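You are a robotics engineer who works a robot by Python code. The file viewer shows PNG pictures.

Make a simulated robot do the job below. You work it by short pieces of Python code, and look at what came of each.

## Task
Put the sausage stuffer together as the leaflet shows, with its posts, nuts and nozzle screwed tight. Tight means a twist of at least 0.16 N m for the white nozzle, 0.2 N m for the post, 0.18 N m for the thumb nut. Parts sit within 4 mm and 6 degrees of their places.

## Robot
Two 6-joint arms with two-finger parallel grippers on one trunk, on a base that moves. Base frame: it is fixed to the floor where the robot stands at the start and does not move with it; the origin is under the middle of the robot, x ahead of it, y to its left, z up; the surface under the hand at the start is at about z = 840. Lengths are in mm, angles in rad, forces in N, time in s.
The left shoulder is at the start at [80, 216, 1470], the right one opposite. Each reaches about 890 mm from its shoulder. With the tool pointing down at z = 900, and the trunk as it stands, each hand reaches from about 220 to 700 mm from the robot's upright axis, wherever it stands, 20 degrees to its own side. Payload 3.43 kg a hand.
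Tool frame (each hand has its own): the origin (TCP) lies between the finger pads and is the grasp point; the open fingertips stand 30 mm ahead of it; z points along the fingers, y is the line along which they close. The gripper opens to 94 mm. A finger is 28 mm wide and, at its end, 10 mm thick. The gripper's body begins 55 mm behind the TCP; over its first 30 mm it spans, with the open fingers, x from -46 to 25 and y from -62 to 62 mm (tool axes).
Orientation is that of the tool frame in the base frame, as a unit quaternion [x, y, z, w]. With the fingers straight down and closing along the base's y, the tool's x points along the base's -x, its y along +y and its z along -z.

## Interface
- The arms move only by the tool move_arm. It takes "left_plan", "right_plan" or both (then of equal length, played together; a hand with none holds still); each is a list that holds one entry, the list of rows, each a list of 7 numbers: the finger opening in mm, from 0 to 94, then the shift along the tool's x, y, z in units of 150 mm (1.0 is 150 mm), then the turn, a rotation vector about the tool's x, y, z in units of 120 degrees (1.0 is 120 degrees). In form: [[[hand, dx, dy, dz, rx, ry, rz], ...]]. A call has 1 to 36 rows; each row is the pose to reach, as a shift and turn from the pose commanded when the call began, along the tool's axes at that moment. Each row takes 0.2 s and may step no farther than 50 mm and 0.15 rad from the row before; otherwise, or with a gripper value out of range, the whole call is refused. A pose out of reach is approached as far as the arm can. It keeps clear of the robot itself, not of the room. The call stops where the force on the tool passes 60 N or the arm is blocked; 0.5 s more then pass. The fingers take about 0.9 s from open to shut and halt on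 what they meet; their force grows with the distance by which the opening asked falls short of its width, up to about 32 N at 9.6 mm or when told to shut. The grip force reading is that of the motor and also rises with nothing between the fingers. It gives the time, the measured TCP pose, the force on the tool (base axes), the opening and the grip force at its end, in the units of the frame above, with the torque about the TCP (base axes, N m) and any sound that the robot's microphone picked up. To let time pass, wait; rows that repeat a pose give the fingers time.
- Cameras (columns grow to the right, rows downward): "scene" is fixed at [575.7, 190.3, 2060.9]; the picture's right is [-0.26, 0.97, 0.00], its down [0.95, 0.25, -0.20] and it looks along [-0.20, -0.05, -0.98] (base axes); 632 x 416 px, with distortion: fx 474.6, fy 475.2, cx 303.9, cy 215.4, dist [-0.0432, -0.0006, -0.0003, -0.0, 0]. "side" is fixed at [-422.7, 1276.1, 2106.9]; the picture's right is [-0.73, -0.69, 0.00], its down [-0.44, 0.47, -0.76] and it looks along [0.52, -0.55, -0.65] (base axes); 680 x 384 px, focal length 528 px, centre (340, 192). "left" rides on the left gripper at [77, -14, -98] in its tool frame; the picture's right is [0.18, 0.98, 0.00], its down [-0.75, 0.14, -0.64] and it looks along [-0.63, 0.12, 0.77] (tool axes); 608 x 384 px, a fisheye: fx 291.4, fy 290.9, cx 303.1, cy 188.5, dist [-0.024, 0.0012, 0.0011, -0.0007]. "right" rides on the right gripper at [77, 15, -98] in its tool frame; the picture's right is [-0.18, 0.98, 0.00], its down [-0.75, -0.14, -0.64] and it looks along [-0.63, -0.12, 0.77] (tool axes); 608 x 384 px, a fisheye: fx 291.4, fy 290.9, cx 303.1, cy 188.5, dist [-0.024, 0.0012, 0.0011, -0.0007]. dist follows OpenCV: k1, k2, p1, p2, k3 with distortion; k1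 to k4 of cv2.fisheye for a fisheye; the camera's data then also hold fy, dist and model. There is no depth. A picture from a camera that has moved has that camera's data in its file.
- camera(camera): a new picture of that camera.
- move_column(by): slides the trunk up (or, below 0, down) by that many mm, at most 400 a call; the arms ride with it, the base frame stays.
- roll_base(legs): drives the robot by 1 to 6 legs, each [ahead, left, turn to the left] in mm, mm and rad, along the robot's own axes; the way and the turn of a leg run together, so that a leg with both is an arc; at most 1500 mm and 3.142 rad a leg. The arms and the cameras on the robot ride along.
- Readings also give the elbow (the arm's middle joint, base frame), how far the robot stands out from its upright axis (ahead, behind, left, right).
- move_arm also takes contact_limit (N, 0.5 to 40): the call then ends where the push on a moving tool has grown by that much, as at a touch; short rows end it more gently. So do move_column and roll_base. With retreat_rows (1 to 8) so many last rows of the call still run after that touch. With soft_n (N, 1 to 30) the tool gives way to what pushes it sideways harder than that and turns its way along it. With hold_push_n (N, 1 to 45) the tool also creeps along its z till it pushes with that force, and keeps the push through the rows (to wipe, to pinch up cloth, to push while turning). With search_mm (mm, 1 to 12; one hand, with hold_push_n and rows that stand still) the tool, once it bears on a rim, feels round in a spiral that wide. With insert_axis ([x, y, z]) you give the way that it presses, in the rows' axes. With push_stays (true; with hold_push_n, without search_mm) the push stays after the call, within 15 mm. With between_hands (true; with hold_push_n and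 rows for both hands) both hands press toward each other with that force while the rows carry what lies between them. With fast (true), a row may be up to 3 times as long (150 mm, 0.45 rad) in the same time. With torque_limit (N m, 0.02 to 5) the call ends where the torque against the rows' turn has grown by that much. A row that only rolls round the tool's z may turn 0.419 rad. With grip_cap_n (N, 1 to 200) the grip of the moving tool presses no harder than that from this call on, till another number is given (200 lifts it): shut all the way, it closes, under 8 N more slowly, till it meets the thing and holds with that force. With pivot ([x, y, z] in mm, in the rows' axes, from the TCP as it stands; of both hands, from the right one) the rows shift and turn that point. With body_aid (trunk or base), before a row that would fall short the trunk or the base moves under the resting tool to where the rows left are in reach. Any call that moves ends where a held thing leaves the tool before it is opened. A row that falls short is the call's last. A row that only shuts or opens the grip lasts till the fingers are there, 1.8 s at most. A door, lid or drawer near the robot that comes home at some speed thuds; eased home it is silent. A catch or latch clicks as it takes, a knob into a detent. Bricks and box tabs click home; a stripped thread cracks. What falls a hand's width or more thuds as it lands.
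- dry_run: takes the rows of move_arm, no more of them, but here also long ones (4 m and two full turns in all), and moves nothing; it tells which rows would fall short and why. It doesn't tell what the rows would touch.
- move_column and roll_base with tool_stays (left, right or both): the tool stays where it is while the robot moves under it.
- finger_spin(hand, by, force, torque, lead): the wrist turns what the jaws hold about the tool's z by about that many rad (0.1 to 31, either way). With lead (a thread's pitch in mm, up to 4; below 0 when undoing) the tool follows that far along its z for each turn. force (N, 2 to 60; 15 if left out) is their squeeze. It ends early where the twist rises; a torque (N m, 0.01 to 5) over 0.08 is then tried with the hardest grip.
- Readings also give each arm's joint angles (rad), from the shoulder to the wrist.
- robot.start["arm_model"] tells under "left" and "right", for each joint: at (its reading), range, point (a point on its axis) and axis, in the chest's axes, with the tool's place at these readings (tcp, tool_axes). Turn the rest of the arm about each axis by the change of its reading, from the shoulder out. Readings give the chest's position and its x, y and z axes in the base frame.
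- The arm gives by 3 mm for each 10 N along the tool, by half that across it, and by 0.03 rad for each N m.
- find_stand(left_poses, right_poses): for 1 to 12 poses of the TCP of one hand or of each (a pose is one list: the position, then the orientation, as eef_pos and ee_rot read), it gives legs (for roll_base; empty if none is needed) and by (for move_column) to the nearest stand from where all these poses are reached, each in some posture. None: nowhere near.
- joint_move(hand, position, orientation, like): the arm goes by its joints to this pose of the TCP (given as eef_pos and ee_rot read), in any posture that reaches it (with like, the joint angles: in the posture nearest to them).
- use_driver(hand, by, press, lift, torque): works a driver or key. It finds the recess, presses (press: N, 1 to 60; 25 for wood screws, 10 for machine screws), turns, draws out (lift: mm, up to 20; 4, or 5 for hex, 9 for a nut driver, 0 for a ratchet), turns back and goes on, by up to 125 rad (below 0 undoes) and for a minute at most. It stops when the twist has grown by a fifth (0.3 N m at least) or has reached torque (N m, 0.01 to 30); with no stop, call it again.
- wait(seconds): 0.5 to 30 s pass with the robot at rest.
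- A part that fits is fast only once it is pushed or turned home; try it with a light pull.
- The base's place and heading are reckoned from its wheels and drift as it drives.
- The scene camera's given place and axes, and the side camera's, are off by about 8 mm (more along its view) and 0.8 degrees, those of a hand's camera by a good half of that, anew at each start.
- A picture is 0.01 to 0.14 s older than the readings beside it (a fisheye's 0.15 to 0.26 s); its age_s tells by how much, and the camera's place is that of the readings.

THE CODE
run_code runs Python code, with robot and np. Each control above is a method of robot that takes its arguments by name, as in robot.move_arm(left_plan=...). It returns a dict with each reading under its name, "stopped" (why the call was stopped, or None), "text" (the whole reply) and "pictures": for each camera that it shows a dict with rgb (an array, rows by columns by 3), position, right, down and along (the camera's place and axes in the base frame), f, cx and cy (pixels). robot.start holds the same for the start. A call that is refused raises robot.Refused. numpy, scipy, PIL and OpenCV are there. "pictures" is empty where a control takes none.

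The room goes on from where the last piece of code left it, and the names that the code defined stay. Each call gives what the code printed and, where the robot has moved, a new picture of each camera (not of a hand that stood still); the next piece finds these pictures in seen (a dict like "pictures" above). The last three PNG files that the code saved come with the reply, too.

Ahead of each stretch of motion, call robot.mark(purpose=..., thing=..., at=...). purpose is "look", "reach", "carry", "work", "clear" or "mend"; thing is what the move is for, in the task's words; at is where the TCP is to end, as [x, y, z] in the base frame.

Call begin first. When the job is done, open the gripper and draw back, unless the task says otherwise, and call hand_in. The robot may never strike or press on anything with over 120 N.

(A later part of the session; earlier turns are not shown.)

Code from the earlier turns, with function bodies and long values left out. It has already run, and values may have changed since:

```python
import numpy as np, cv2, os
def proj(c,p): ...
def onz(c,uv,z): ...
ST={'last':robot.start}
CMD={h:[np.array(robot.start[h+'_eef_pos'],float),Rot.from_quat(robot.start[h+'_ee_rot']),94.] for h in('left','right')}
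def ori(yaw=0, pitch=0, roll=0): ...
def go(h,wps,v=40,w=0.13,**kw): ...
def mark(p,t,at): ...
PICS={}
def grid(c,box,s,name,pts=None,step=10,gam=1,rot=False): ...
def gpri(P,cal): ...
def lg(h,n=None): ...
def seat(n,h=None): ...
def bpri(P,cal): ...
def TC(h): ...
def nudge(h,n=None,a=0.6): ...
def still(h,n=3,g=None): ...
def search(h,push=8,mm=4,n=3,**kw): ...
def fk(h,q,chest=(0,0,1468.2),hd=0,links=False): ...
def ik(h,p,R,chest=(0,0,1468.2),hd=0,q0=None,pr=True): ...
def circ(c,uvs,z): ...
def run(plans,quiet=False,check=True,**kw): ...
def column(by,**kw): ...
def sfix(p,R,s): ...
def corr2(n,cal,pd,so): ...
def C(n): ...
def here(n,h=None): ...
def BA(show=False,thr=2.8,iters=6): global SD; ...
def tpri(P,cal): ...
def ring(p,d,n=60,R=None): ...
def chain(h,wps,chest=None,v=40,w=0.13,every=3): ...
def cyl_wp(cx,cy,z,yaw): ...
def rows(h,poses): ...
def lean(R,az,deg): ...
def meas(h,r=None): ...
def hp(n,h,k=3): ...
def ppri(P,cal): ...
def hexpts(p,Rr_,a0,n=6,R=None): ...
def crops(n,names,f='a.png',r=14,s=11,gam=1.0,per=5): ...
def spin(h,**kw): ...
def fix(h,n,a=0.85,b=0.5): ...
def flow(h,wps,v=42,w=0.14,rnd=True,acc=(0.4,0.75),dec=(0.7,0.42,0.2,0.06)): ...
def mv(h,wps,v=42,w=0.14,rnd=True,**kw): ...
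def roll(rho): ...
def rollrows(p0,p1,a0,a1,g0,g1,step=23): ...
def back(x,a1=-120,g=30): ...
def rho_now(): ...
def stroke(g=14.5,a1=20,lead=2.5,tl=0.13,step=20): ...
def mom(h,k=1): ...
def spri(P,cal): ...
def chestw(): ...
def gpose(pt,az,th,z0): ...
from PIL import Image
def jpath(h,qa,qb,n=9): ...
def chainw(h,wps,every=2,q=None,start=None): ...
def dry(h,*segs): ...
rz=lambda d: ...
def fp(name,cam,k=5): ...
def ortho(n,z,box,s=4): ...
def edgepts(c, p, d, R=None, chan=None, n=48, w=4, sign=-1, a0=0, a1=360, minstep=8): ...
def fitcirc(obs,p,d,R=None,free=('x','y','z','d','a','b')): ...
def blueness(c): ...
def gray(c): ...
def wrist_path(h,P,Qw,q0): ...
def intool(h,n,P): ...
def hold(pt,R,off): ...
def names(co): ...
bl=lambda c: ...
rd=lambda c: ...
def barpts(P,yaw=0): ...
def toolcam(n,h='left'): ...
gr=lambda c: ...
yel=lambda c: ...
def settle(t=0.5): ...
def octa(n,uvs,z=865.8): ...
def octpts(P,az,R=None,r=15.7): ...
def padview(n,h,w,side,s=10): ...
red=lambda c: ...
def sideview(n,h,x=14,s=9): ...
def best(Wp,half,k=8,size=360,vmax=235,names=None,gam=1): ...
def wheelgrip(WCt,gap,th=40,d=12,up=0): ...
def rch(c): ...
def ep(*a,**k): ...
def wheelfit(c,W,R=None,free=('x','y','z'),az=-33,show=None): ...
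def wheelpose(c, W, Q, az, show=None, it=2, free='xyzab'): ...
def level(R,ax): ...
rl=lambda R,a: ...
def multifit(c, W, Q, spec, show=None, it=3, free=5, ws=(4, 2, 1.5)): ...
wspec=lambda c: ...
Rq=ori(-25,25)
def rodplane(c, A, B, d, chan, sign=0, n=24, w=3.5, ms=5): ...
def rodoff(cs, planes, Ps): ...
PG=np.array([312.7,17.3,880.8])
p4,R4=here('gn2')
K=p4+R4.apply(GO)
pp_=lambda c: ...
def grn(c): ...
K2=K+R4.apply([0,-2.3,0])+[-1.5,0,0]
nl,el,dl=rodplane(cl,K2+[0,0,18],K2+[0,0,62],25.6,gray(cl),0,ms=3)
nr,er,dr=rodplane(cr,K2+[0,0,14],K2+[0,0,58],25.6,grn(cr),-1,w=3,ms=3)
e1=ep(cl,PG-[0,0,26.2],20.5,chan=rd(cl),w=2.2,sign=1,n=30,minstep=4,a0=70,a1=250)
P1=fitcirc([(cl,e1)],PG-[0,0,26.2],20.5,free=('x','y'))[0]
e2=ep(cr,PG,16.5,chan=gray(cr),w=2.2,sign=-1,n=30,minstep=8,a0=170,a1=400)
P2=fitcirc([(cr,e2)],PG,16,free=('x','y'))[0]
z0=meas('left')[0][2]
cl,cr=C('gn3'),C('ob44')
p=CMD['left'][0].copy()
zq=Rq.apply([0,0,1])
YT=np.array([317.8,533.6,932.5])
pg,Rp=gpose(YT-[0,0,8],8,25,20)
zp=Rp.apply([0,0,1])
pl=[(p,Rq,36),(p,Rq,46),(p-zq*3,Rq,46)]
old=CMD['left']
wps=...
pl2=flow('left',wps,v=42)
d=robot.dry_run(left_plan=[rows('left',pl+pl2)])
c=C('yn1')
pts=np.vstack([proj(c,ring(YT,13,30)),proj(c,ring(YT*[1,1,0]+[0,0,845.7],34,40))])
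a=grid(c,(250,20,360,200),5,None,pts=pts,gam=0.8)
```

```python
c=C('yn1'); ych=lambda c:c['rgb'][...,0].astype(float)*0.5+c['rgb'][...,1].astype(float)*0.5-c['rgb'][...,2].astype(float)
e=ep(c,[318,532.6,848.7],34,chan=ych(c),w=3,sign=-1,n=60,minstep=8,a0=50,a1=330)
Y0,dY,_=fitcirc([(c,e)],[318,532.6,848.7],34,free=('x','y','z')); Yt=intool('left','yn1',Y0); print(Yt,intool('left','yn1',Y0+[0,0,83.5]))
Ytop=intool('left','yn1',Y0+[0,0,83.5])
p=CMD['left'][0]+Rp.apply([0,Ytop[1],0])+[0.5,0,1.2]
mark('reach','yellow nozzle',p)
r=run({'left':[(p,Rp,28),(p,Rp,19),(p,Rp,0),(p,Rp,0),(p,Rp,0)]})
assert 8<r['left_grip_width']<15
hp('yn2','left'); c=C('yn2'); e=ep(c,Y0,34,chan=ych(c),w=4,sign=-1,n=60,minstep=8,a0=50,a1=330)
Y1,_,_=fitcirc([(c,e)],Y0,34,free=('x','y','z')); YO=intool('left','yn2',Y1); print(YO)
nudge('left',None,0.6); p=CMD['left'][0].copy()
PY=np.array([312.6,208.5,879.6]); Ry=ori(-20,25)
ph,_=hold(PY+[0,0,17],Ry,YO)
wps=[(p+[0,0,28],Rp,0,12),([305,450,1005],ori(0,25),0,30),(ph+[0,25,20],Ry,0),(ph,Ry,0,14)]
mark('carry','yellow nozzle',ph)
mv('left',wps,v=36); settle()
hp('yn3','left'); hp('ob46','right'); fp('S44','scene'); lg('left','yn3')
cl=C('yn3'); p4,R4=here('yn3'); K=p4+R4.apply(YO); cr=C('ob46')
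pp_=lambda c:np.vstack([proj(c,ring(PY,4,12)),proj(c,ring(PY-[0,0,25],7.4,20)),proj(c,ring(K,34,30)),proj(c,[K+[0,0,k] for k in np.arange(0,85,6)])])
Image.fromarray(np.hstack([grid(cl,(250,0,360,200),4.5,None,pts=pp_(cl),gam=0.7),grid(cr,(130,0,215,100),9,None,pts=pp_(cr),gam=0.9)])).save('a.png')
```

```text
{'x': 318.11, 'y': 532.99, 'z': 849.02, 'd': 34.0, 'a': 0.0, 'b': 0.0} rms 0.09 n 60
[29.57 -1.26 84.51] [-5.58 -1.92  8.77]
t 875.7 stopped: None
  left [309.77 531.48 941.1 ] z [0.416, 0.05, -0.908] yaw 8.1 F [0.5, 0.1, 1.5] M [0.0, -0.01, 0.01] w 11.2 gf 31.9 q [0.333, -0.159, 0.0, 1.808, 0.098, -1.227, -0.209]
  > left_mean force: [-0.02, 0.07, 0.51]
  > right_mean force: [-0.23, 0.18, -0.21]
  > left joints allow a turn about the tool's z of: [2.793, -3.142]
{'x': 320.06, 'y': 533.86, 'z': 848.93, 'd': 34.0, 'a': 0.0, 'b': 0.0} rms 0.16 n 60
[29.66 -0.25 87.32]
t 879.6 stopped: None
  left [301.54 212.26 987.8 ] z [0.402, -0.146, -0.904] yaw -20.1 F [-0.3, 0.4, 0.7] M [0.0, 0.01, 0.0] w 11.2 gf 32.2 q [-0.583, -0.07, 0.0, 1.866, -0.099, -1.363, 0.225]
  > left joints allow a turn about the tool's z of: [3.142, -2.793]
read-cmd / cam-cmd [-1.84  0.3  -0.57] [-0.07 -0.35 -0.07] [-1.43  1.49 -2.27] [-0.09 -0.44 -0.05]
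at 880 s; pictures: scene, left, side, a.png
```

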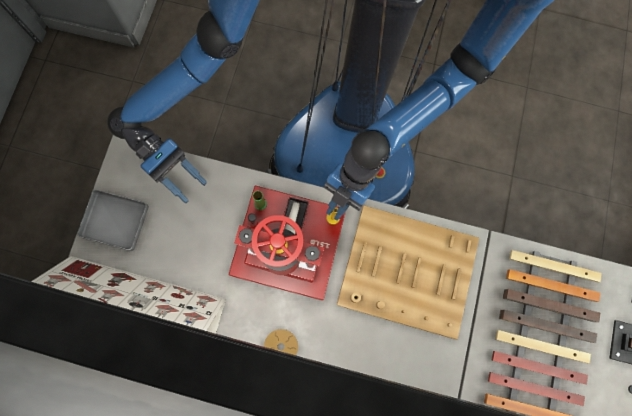

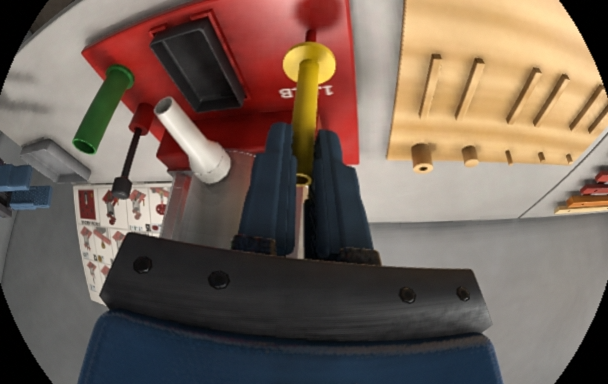

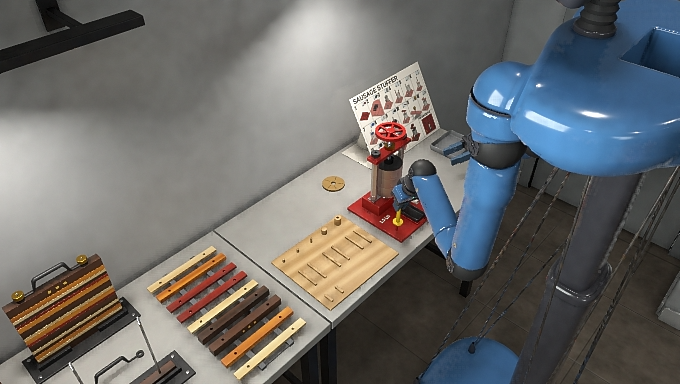

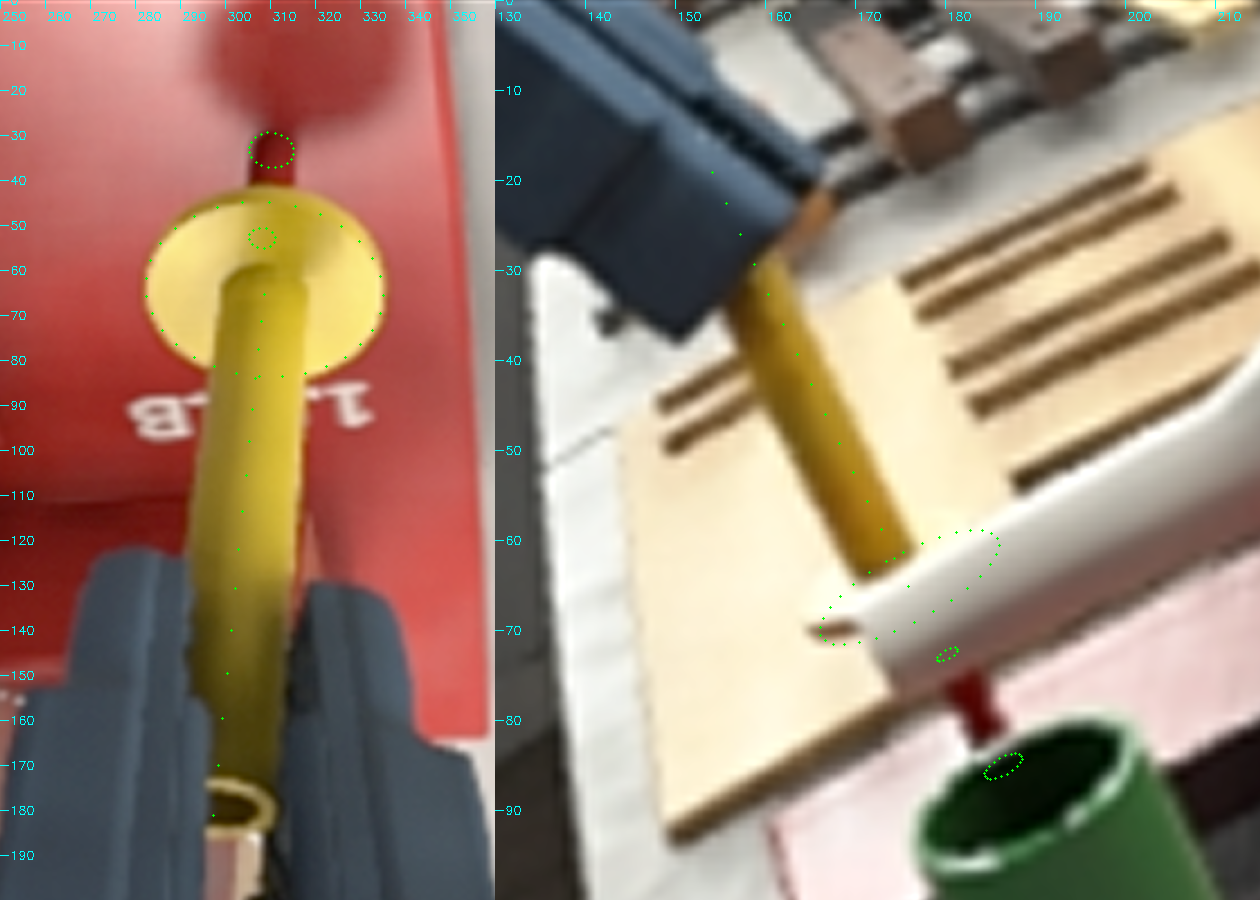

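```python
nl,el,dl=rodplane(cl,K+[0,0,14],K+[0,0,56],12.5,ych(cl),-1,ms=3); nr,er,dr=rodplane(cr,K+[-1.5,0,13],K+[-1.5,0,50],12.5,ych(cr),-1,w=2.5,ms=3); print(dl,dr,len(el),len(er))
# the peg as each camera sees it
def pegpt(c,z0,z1,P,w):
    n,e,d=rodplane(c,P*[1,1,0]+[0,0,z0],P*[1,1,0]+[0,0,z1],7.4,rd(c),1,n=8,w=w,ms=4)
    mid=e.mean(0); q=onz(c,mid,(z0+z1)/2); print(q,d,len(e)); return q,e
P1,e1=pegpt(cl,856,863,PY,2.5); P2,e2=pegpt(cr,864,872,PY,1.8)
# keep the mapped depth, take only the sideways part
def side(c,q,P):
    v=(P-c['position'])[:2]; s=np.array([-v[1],v[0]])/np.linalg.norm(v); o=P.copy(); o[:2]+=s*(s@(q-P)[:2]); return o
A1=side(cl,P1,PY)+[0,0,14]; A2=side(cr,P2,PY)+[0,0,14]; print(A1,A2)
print(rodoff([cl,cr],[nl,nr],[A1,A2]))
e=ep(cl,K,34,chan=ych(cl),w=3,sign=-1,n=60,minstep=8,a0=20,a1=100); e_=ep(cl,K,34,chan=ych(cl),w=3,sign=-1,n=60,minstep=8,a0=210,a1=300)
fitcirc([(cl,np.vstack([e,e_]))],K,34,free=('x','y','z')); print(K)
Image.fromarray(np.hstack([grid(cl,(250,0,360,200),4.5,None,pts=np.vstack([el,e1]),gam=0.7),grid(cr,(130,0,215,100),9,None,pts=np.vstack([er,e2]),gam=0.9)])).save('a.png')
```

```text
12.546244066835396 12.791656656948517 22 16
[312.7  208.78 859.5 ] 7.759007838990833 16
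[312.76 206.78 868.  ] 7.399743834893686 12
[312.67 208.79 893.6 ] [312.76 208.5  893.6 ]
(array([-2.68,  1.84]), array([-0.96,  0.42]))
{'x': 310.39, 'y': 210.36, 'z': 896.71, 'd': 34.0, 'a': 0.0, 'b': 0.0} rms 0.19 n 120
[311.87 209.83 894.41]
at 880 s; pictures: a.png
```

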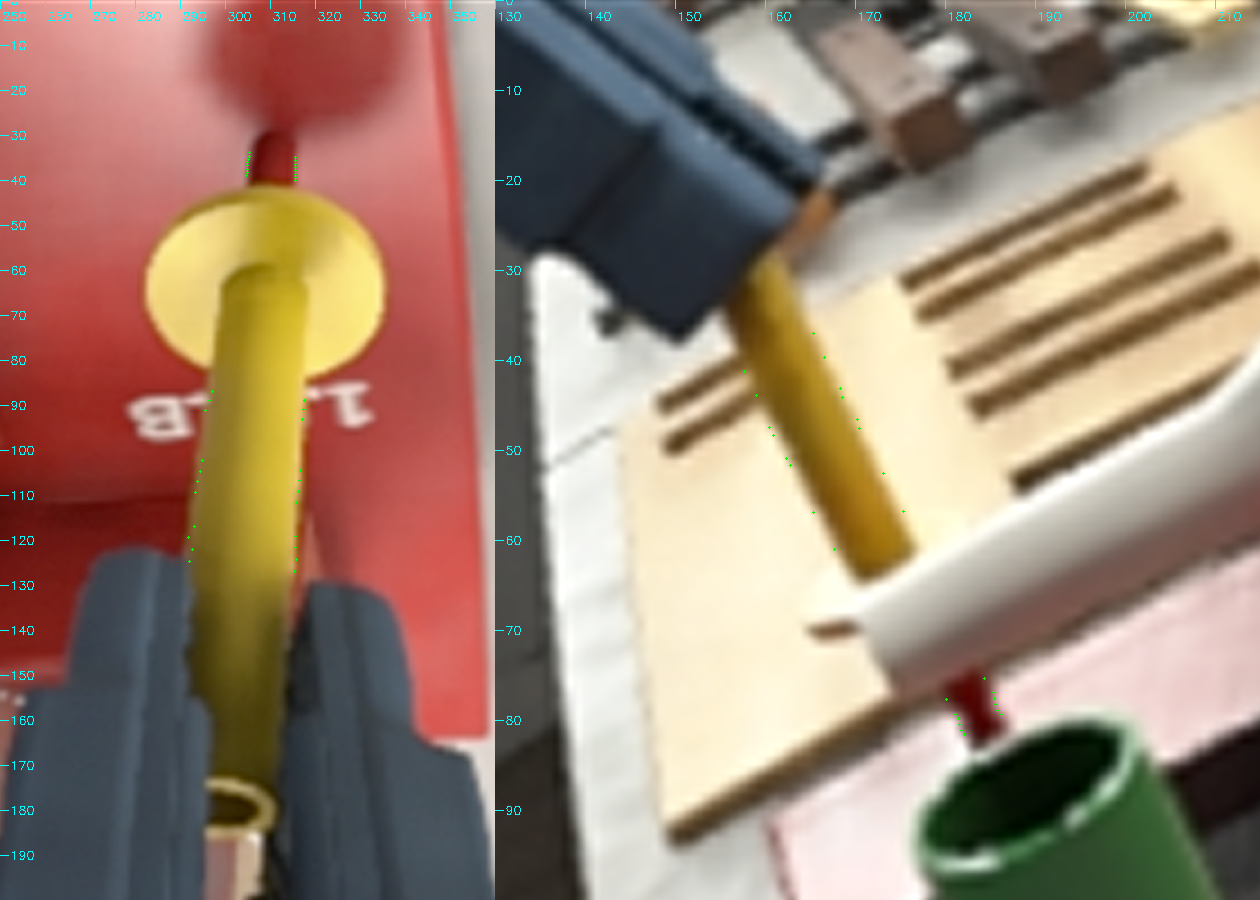

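```python
p=CMD['left'][0]+[1.4,-1.6,0]; z0=meas('left')[0][2]
mark('carry','yellow nozzle',p-[0,0,40])
r=go('left',[(p-[0,0,8],Ry,0,4),(p-[0,0,48],Ry,0,4)],contact_limit=5); settle()
print('down',z0-meas('left')[0][2],ST['last']['left_mean force'],meas('left')[0])
hp('yn4','left'); hp('ob47','right'); cl,cr=C('yn4'),C('ob47')
Image.fromarray(np.hstack([grid(cl,(250,0,360,200),4.5,None,pts=proj(cl,ring([312.7,208.7,854.6],34,40)),gam=0.7),grid(cr,(140,10,225,110),9,None,pts=proj(cr,ring([312.7,208.7,854.6],34,40)),gam=0.9)])).save('a.png')
```

```text
t 883.1 stopped: stopped in row 13 (left hand): the force on the tool changed by as much as was asked; the commanded pose now lies on the row's line, as far along as the tool got
  left [304.14 209.87 948.1 ] z [0.4, -0.146, -0.905] yaw -20.1 F [2.7, 1.5, 0.9] M [0.09, -0.12, -0.02] w 11.4 gf 31.9 q [-0.585, -0.066, 0.0, 1.742, -0.105, -1.244, 0.241]
  > left joints allow a turn about the tool's z of: [3.142, -2.618]
  > stopped in row 13 (left hand): the force on the tool changed by as much as was asked; the commanded pose now lies on the row's line, as far along as the tool got
down 39.60000000000002 [2.47, 0.31, 1.22] [303.94 210.07 948.1 ]
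at 884 s; pictures: scene, left, side, a.png
```

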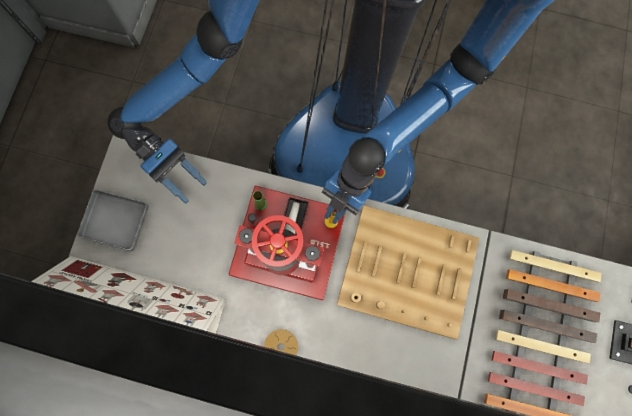

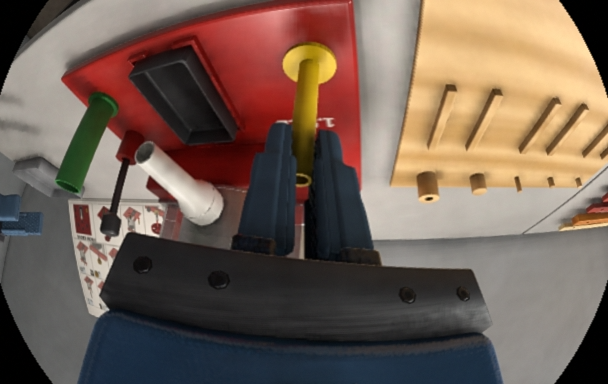

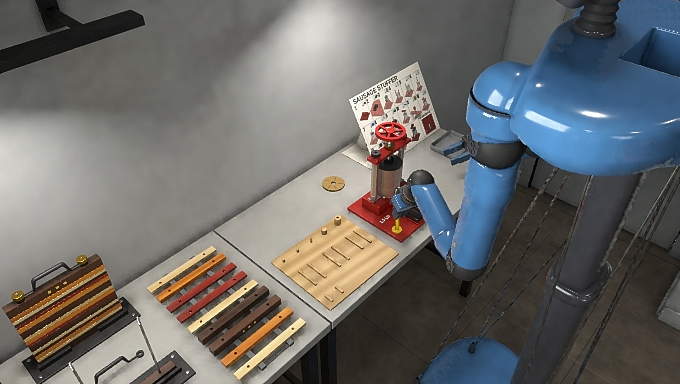

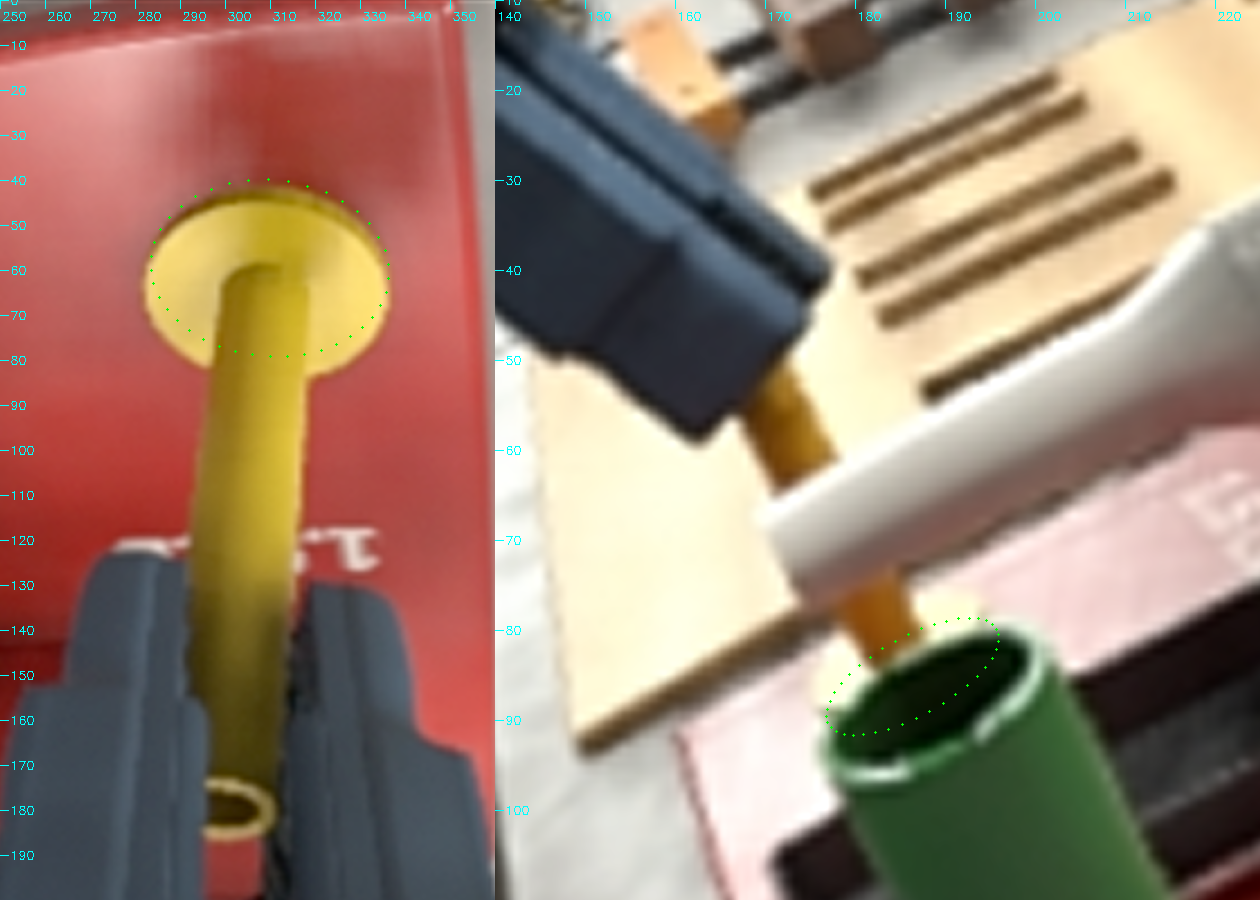

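```python
p=CMD['left'][0].copy(); zq=Ry.apply([0,0,1])
pe=np.array([275,365,1060.]); Re=ori(-48,56)
pl=[(p,Ry,24),(p,Ry,36),(p-zq*3,Ry,44)]
old=CMD['left']; CMD['left']=list(pl[-1])
wps=[(p-zq*45,Ry,50,18),(pe,Re,70)]
pl2=flow('left',wps,v=36); chainw('left',wps,3); CMD['left']=old
mark('clear','yellow nozzle',pe)
r=run({'left':pl+pl2}); settle()
hp('end1','left',5); hp('ob48','right',5); fp('S45','scene',8); fp('D45','side',8)
Image.fromarray(cv2.resize(PICS['end1']['rgb'][::-1,::-1],None,fx=2.3,fy=2.3,interpolation=cv2.INTER_CUBIC)).save('a.png')
Image.fromarray(np.hstack([grid(C('S45'),(215,170,360,315),5,None,step=0),grid(C('D45'),(335,105,480,250),5,None,step=0)])).save('b.png')
```

```text
left [300. 211. 957.] q [-0.59 -0.07  1.78 -0.1  -1.28  0.24] err 0.0 elbow [ -49.  416. 1138.]
left [ 285.  240. 1000.] q [-0.51 -0.19  2.   -0.02 -1.29  0.08] err 0.0 elbow [ -85.  437. 1139.]
left [ 278.  325. 1041.] q [ 0.02 -0.37  2.14  0.59 -1.17 -0.79] err 0.0 elbow [-153.  419. 1151.]
left [ 275.  363. 1059.] q [ 0.29 -0.35  2.12  0.88 -1.33 -1.15] err 0.0 elbow [-143.  395. 1149.]
left [ 275.  365. 1060.] q [ 0.3  -0.35  2.12  0.89 -1.34 -1.16] err 0.0 elbow [-142.  394. 1149.]
t 887.2 stopped: None
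  left [ 275.51  366.81 1058.6 ] z [0.555, -0.618, -0.557] yaw -48.1 F [0.0, 0.2, -0.3] M [-0.04, 0.02, 0.0] w 72.6 gf 0.1 q [0.311, -0.347, 0.0, 2.11, 0.895, -1.347, -1.175]
  > left joints allow a turn about the tool's z of: [1.745, -4.189]
at 888 s; pictures: scene, left, side, a.png, b.png
```

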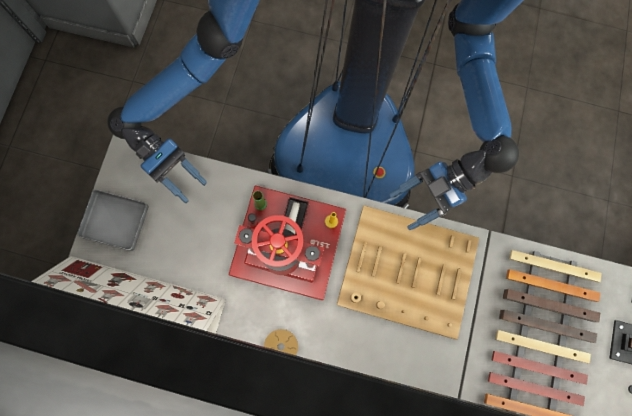

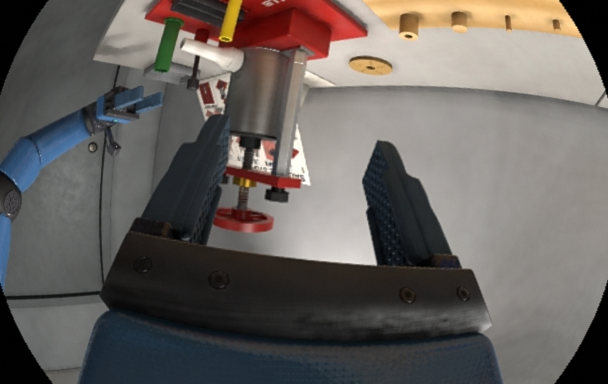

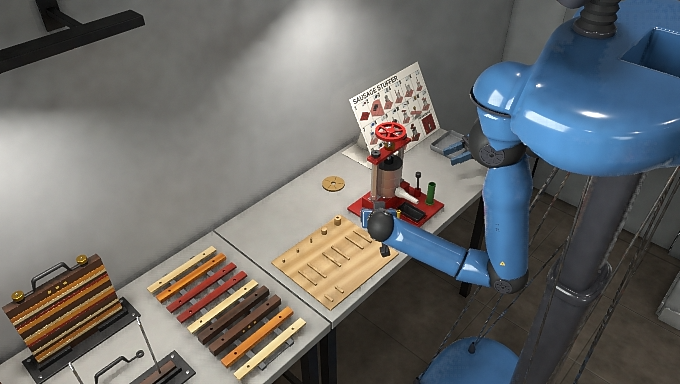

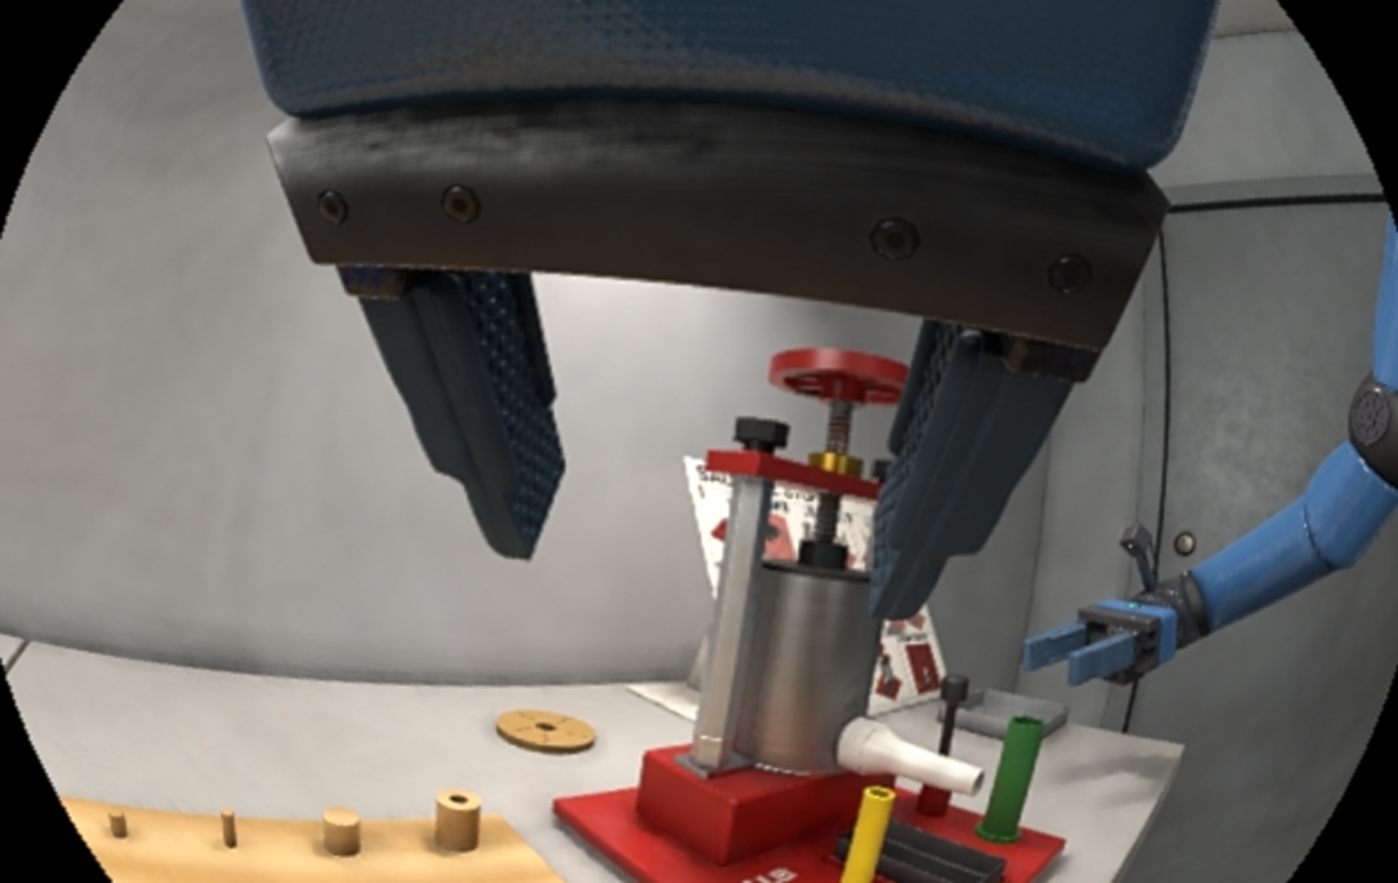

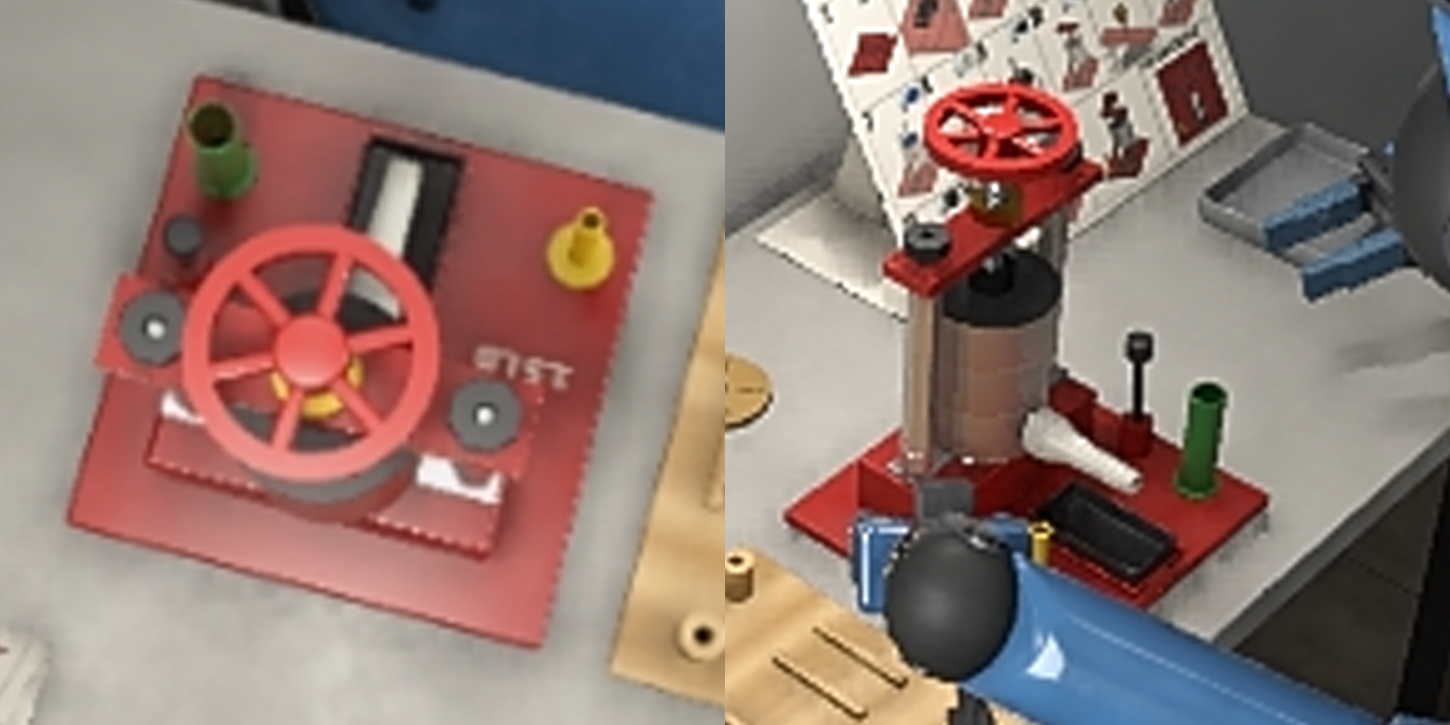

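```python
s0=robot.start['pictures']['scene']['rgb']; s1=PICS['S45']['rgb']
Image.fromarray(np.vstack([cv2.resize(x,None,fx=1.8,fy=1.8,interpolation=cv2.INTER_CUBIC) for x in(s0,s1)])).save('a.png')
def shift(box):
    x0,y0,x1,y1=box; a=s0[y0:y1,x0:x1].mean(2).astype(np.float32); b=s1[y0:y1,x0:x1].mean(2).astype(np.float32)
    return np.round(cv2.phaseCorrelate(a,b,cv2.createHanningWindow(a.shape[::-1],cv2.CV_32F))[0],2)
for k,b in dict(greytray=(72,184,152,256),cork=(258,322,304,356),leaflet=(60,262,220,320),xylophone=(490,250,600,410)).items(): print(k,shift(b))
a=grid(C('end1'),(150,0,330,240),4,None,step=0,gam=0.75)[::-1,::-1]
b=grid(C('hw1'),(355,145,415,205),16,None,step=0)[::-1,::-1]
Image.fromarray(np.hstack([a,b[:,120:840]])).save('b.png')
```

```text
greytray [-0.08  0.06]
cork [-0.1  -0.01]
leaflet [-0.02  0.02]
xylophone [ 0.03 -0.02]
at 888 s; pictures: a.png, b.png
```

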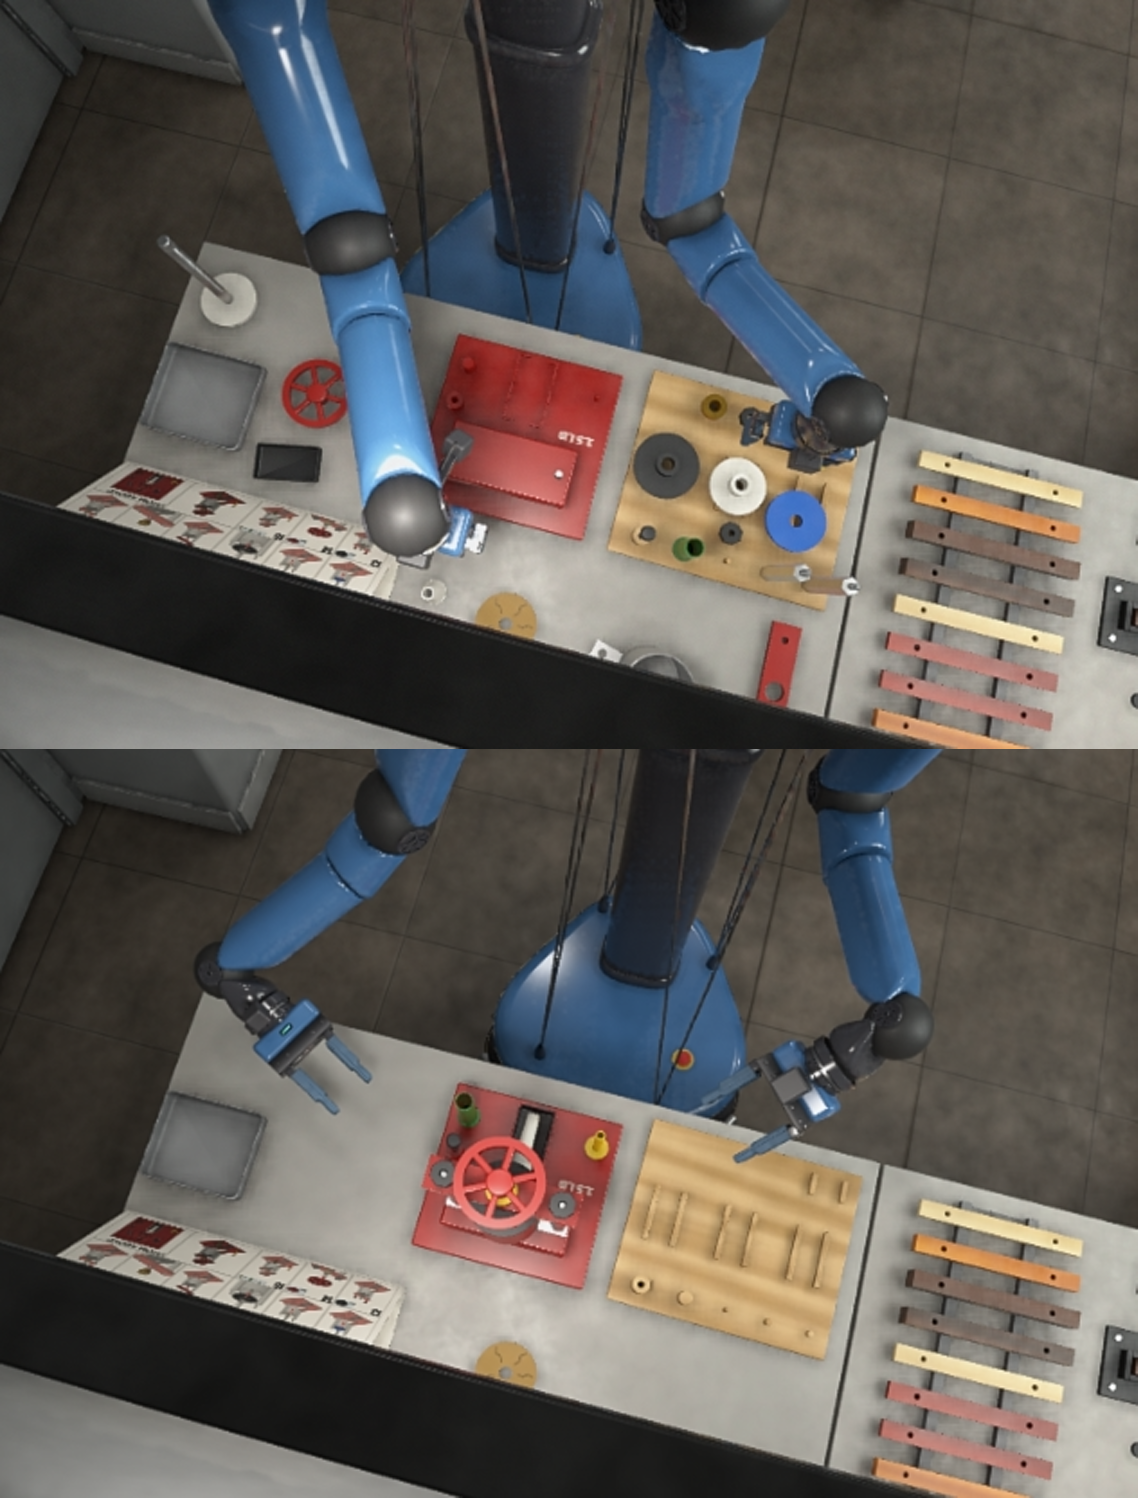

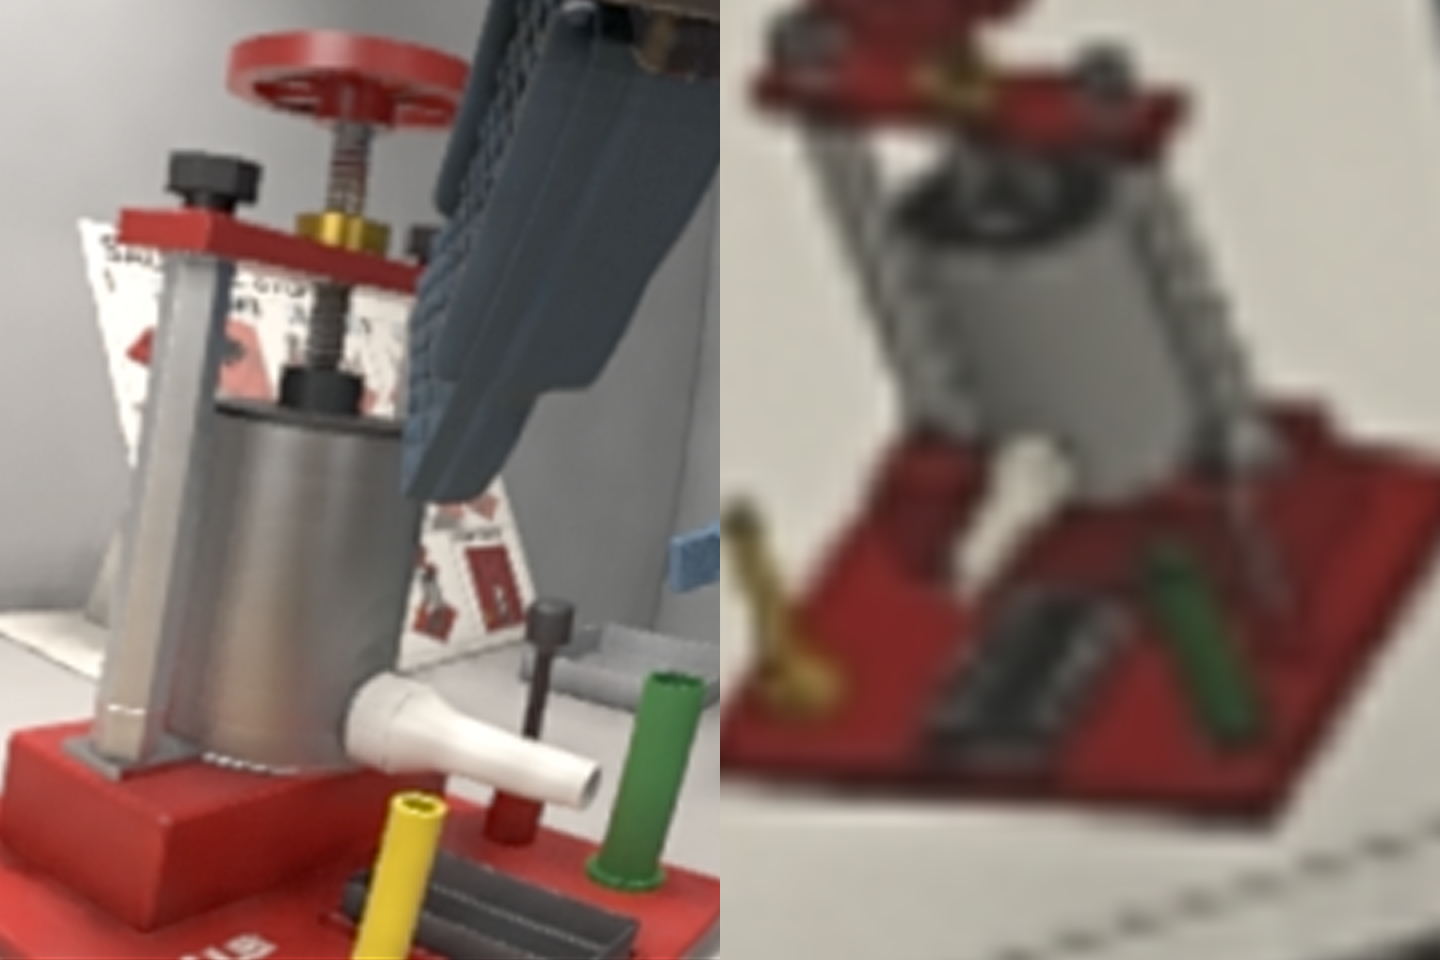

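Request:
hand_in()

```text
Handed in.
```

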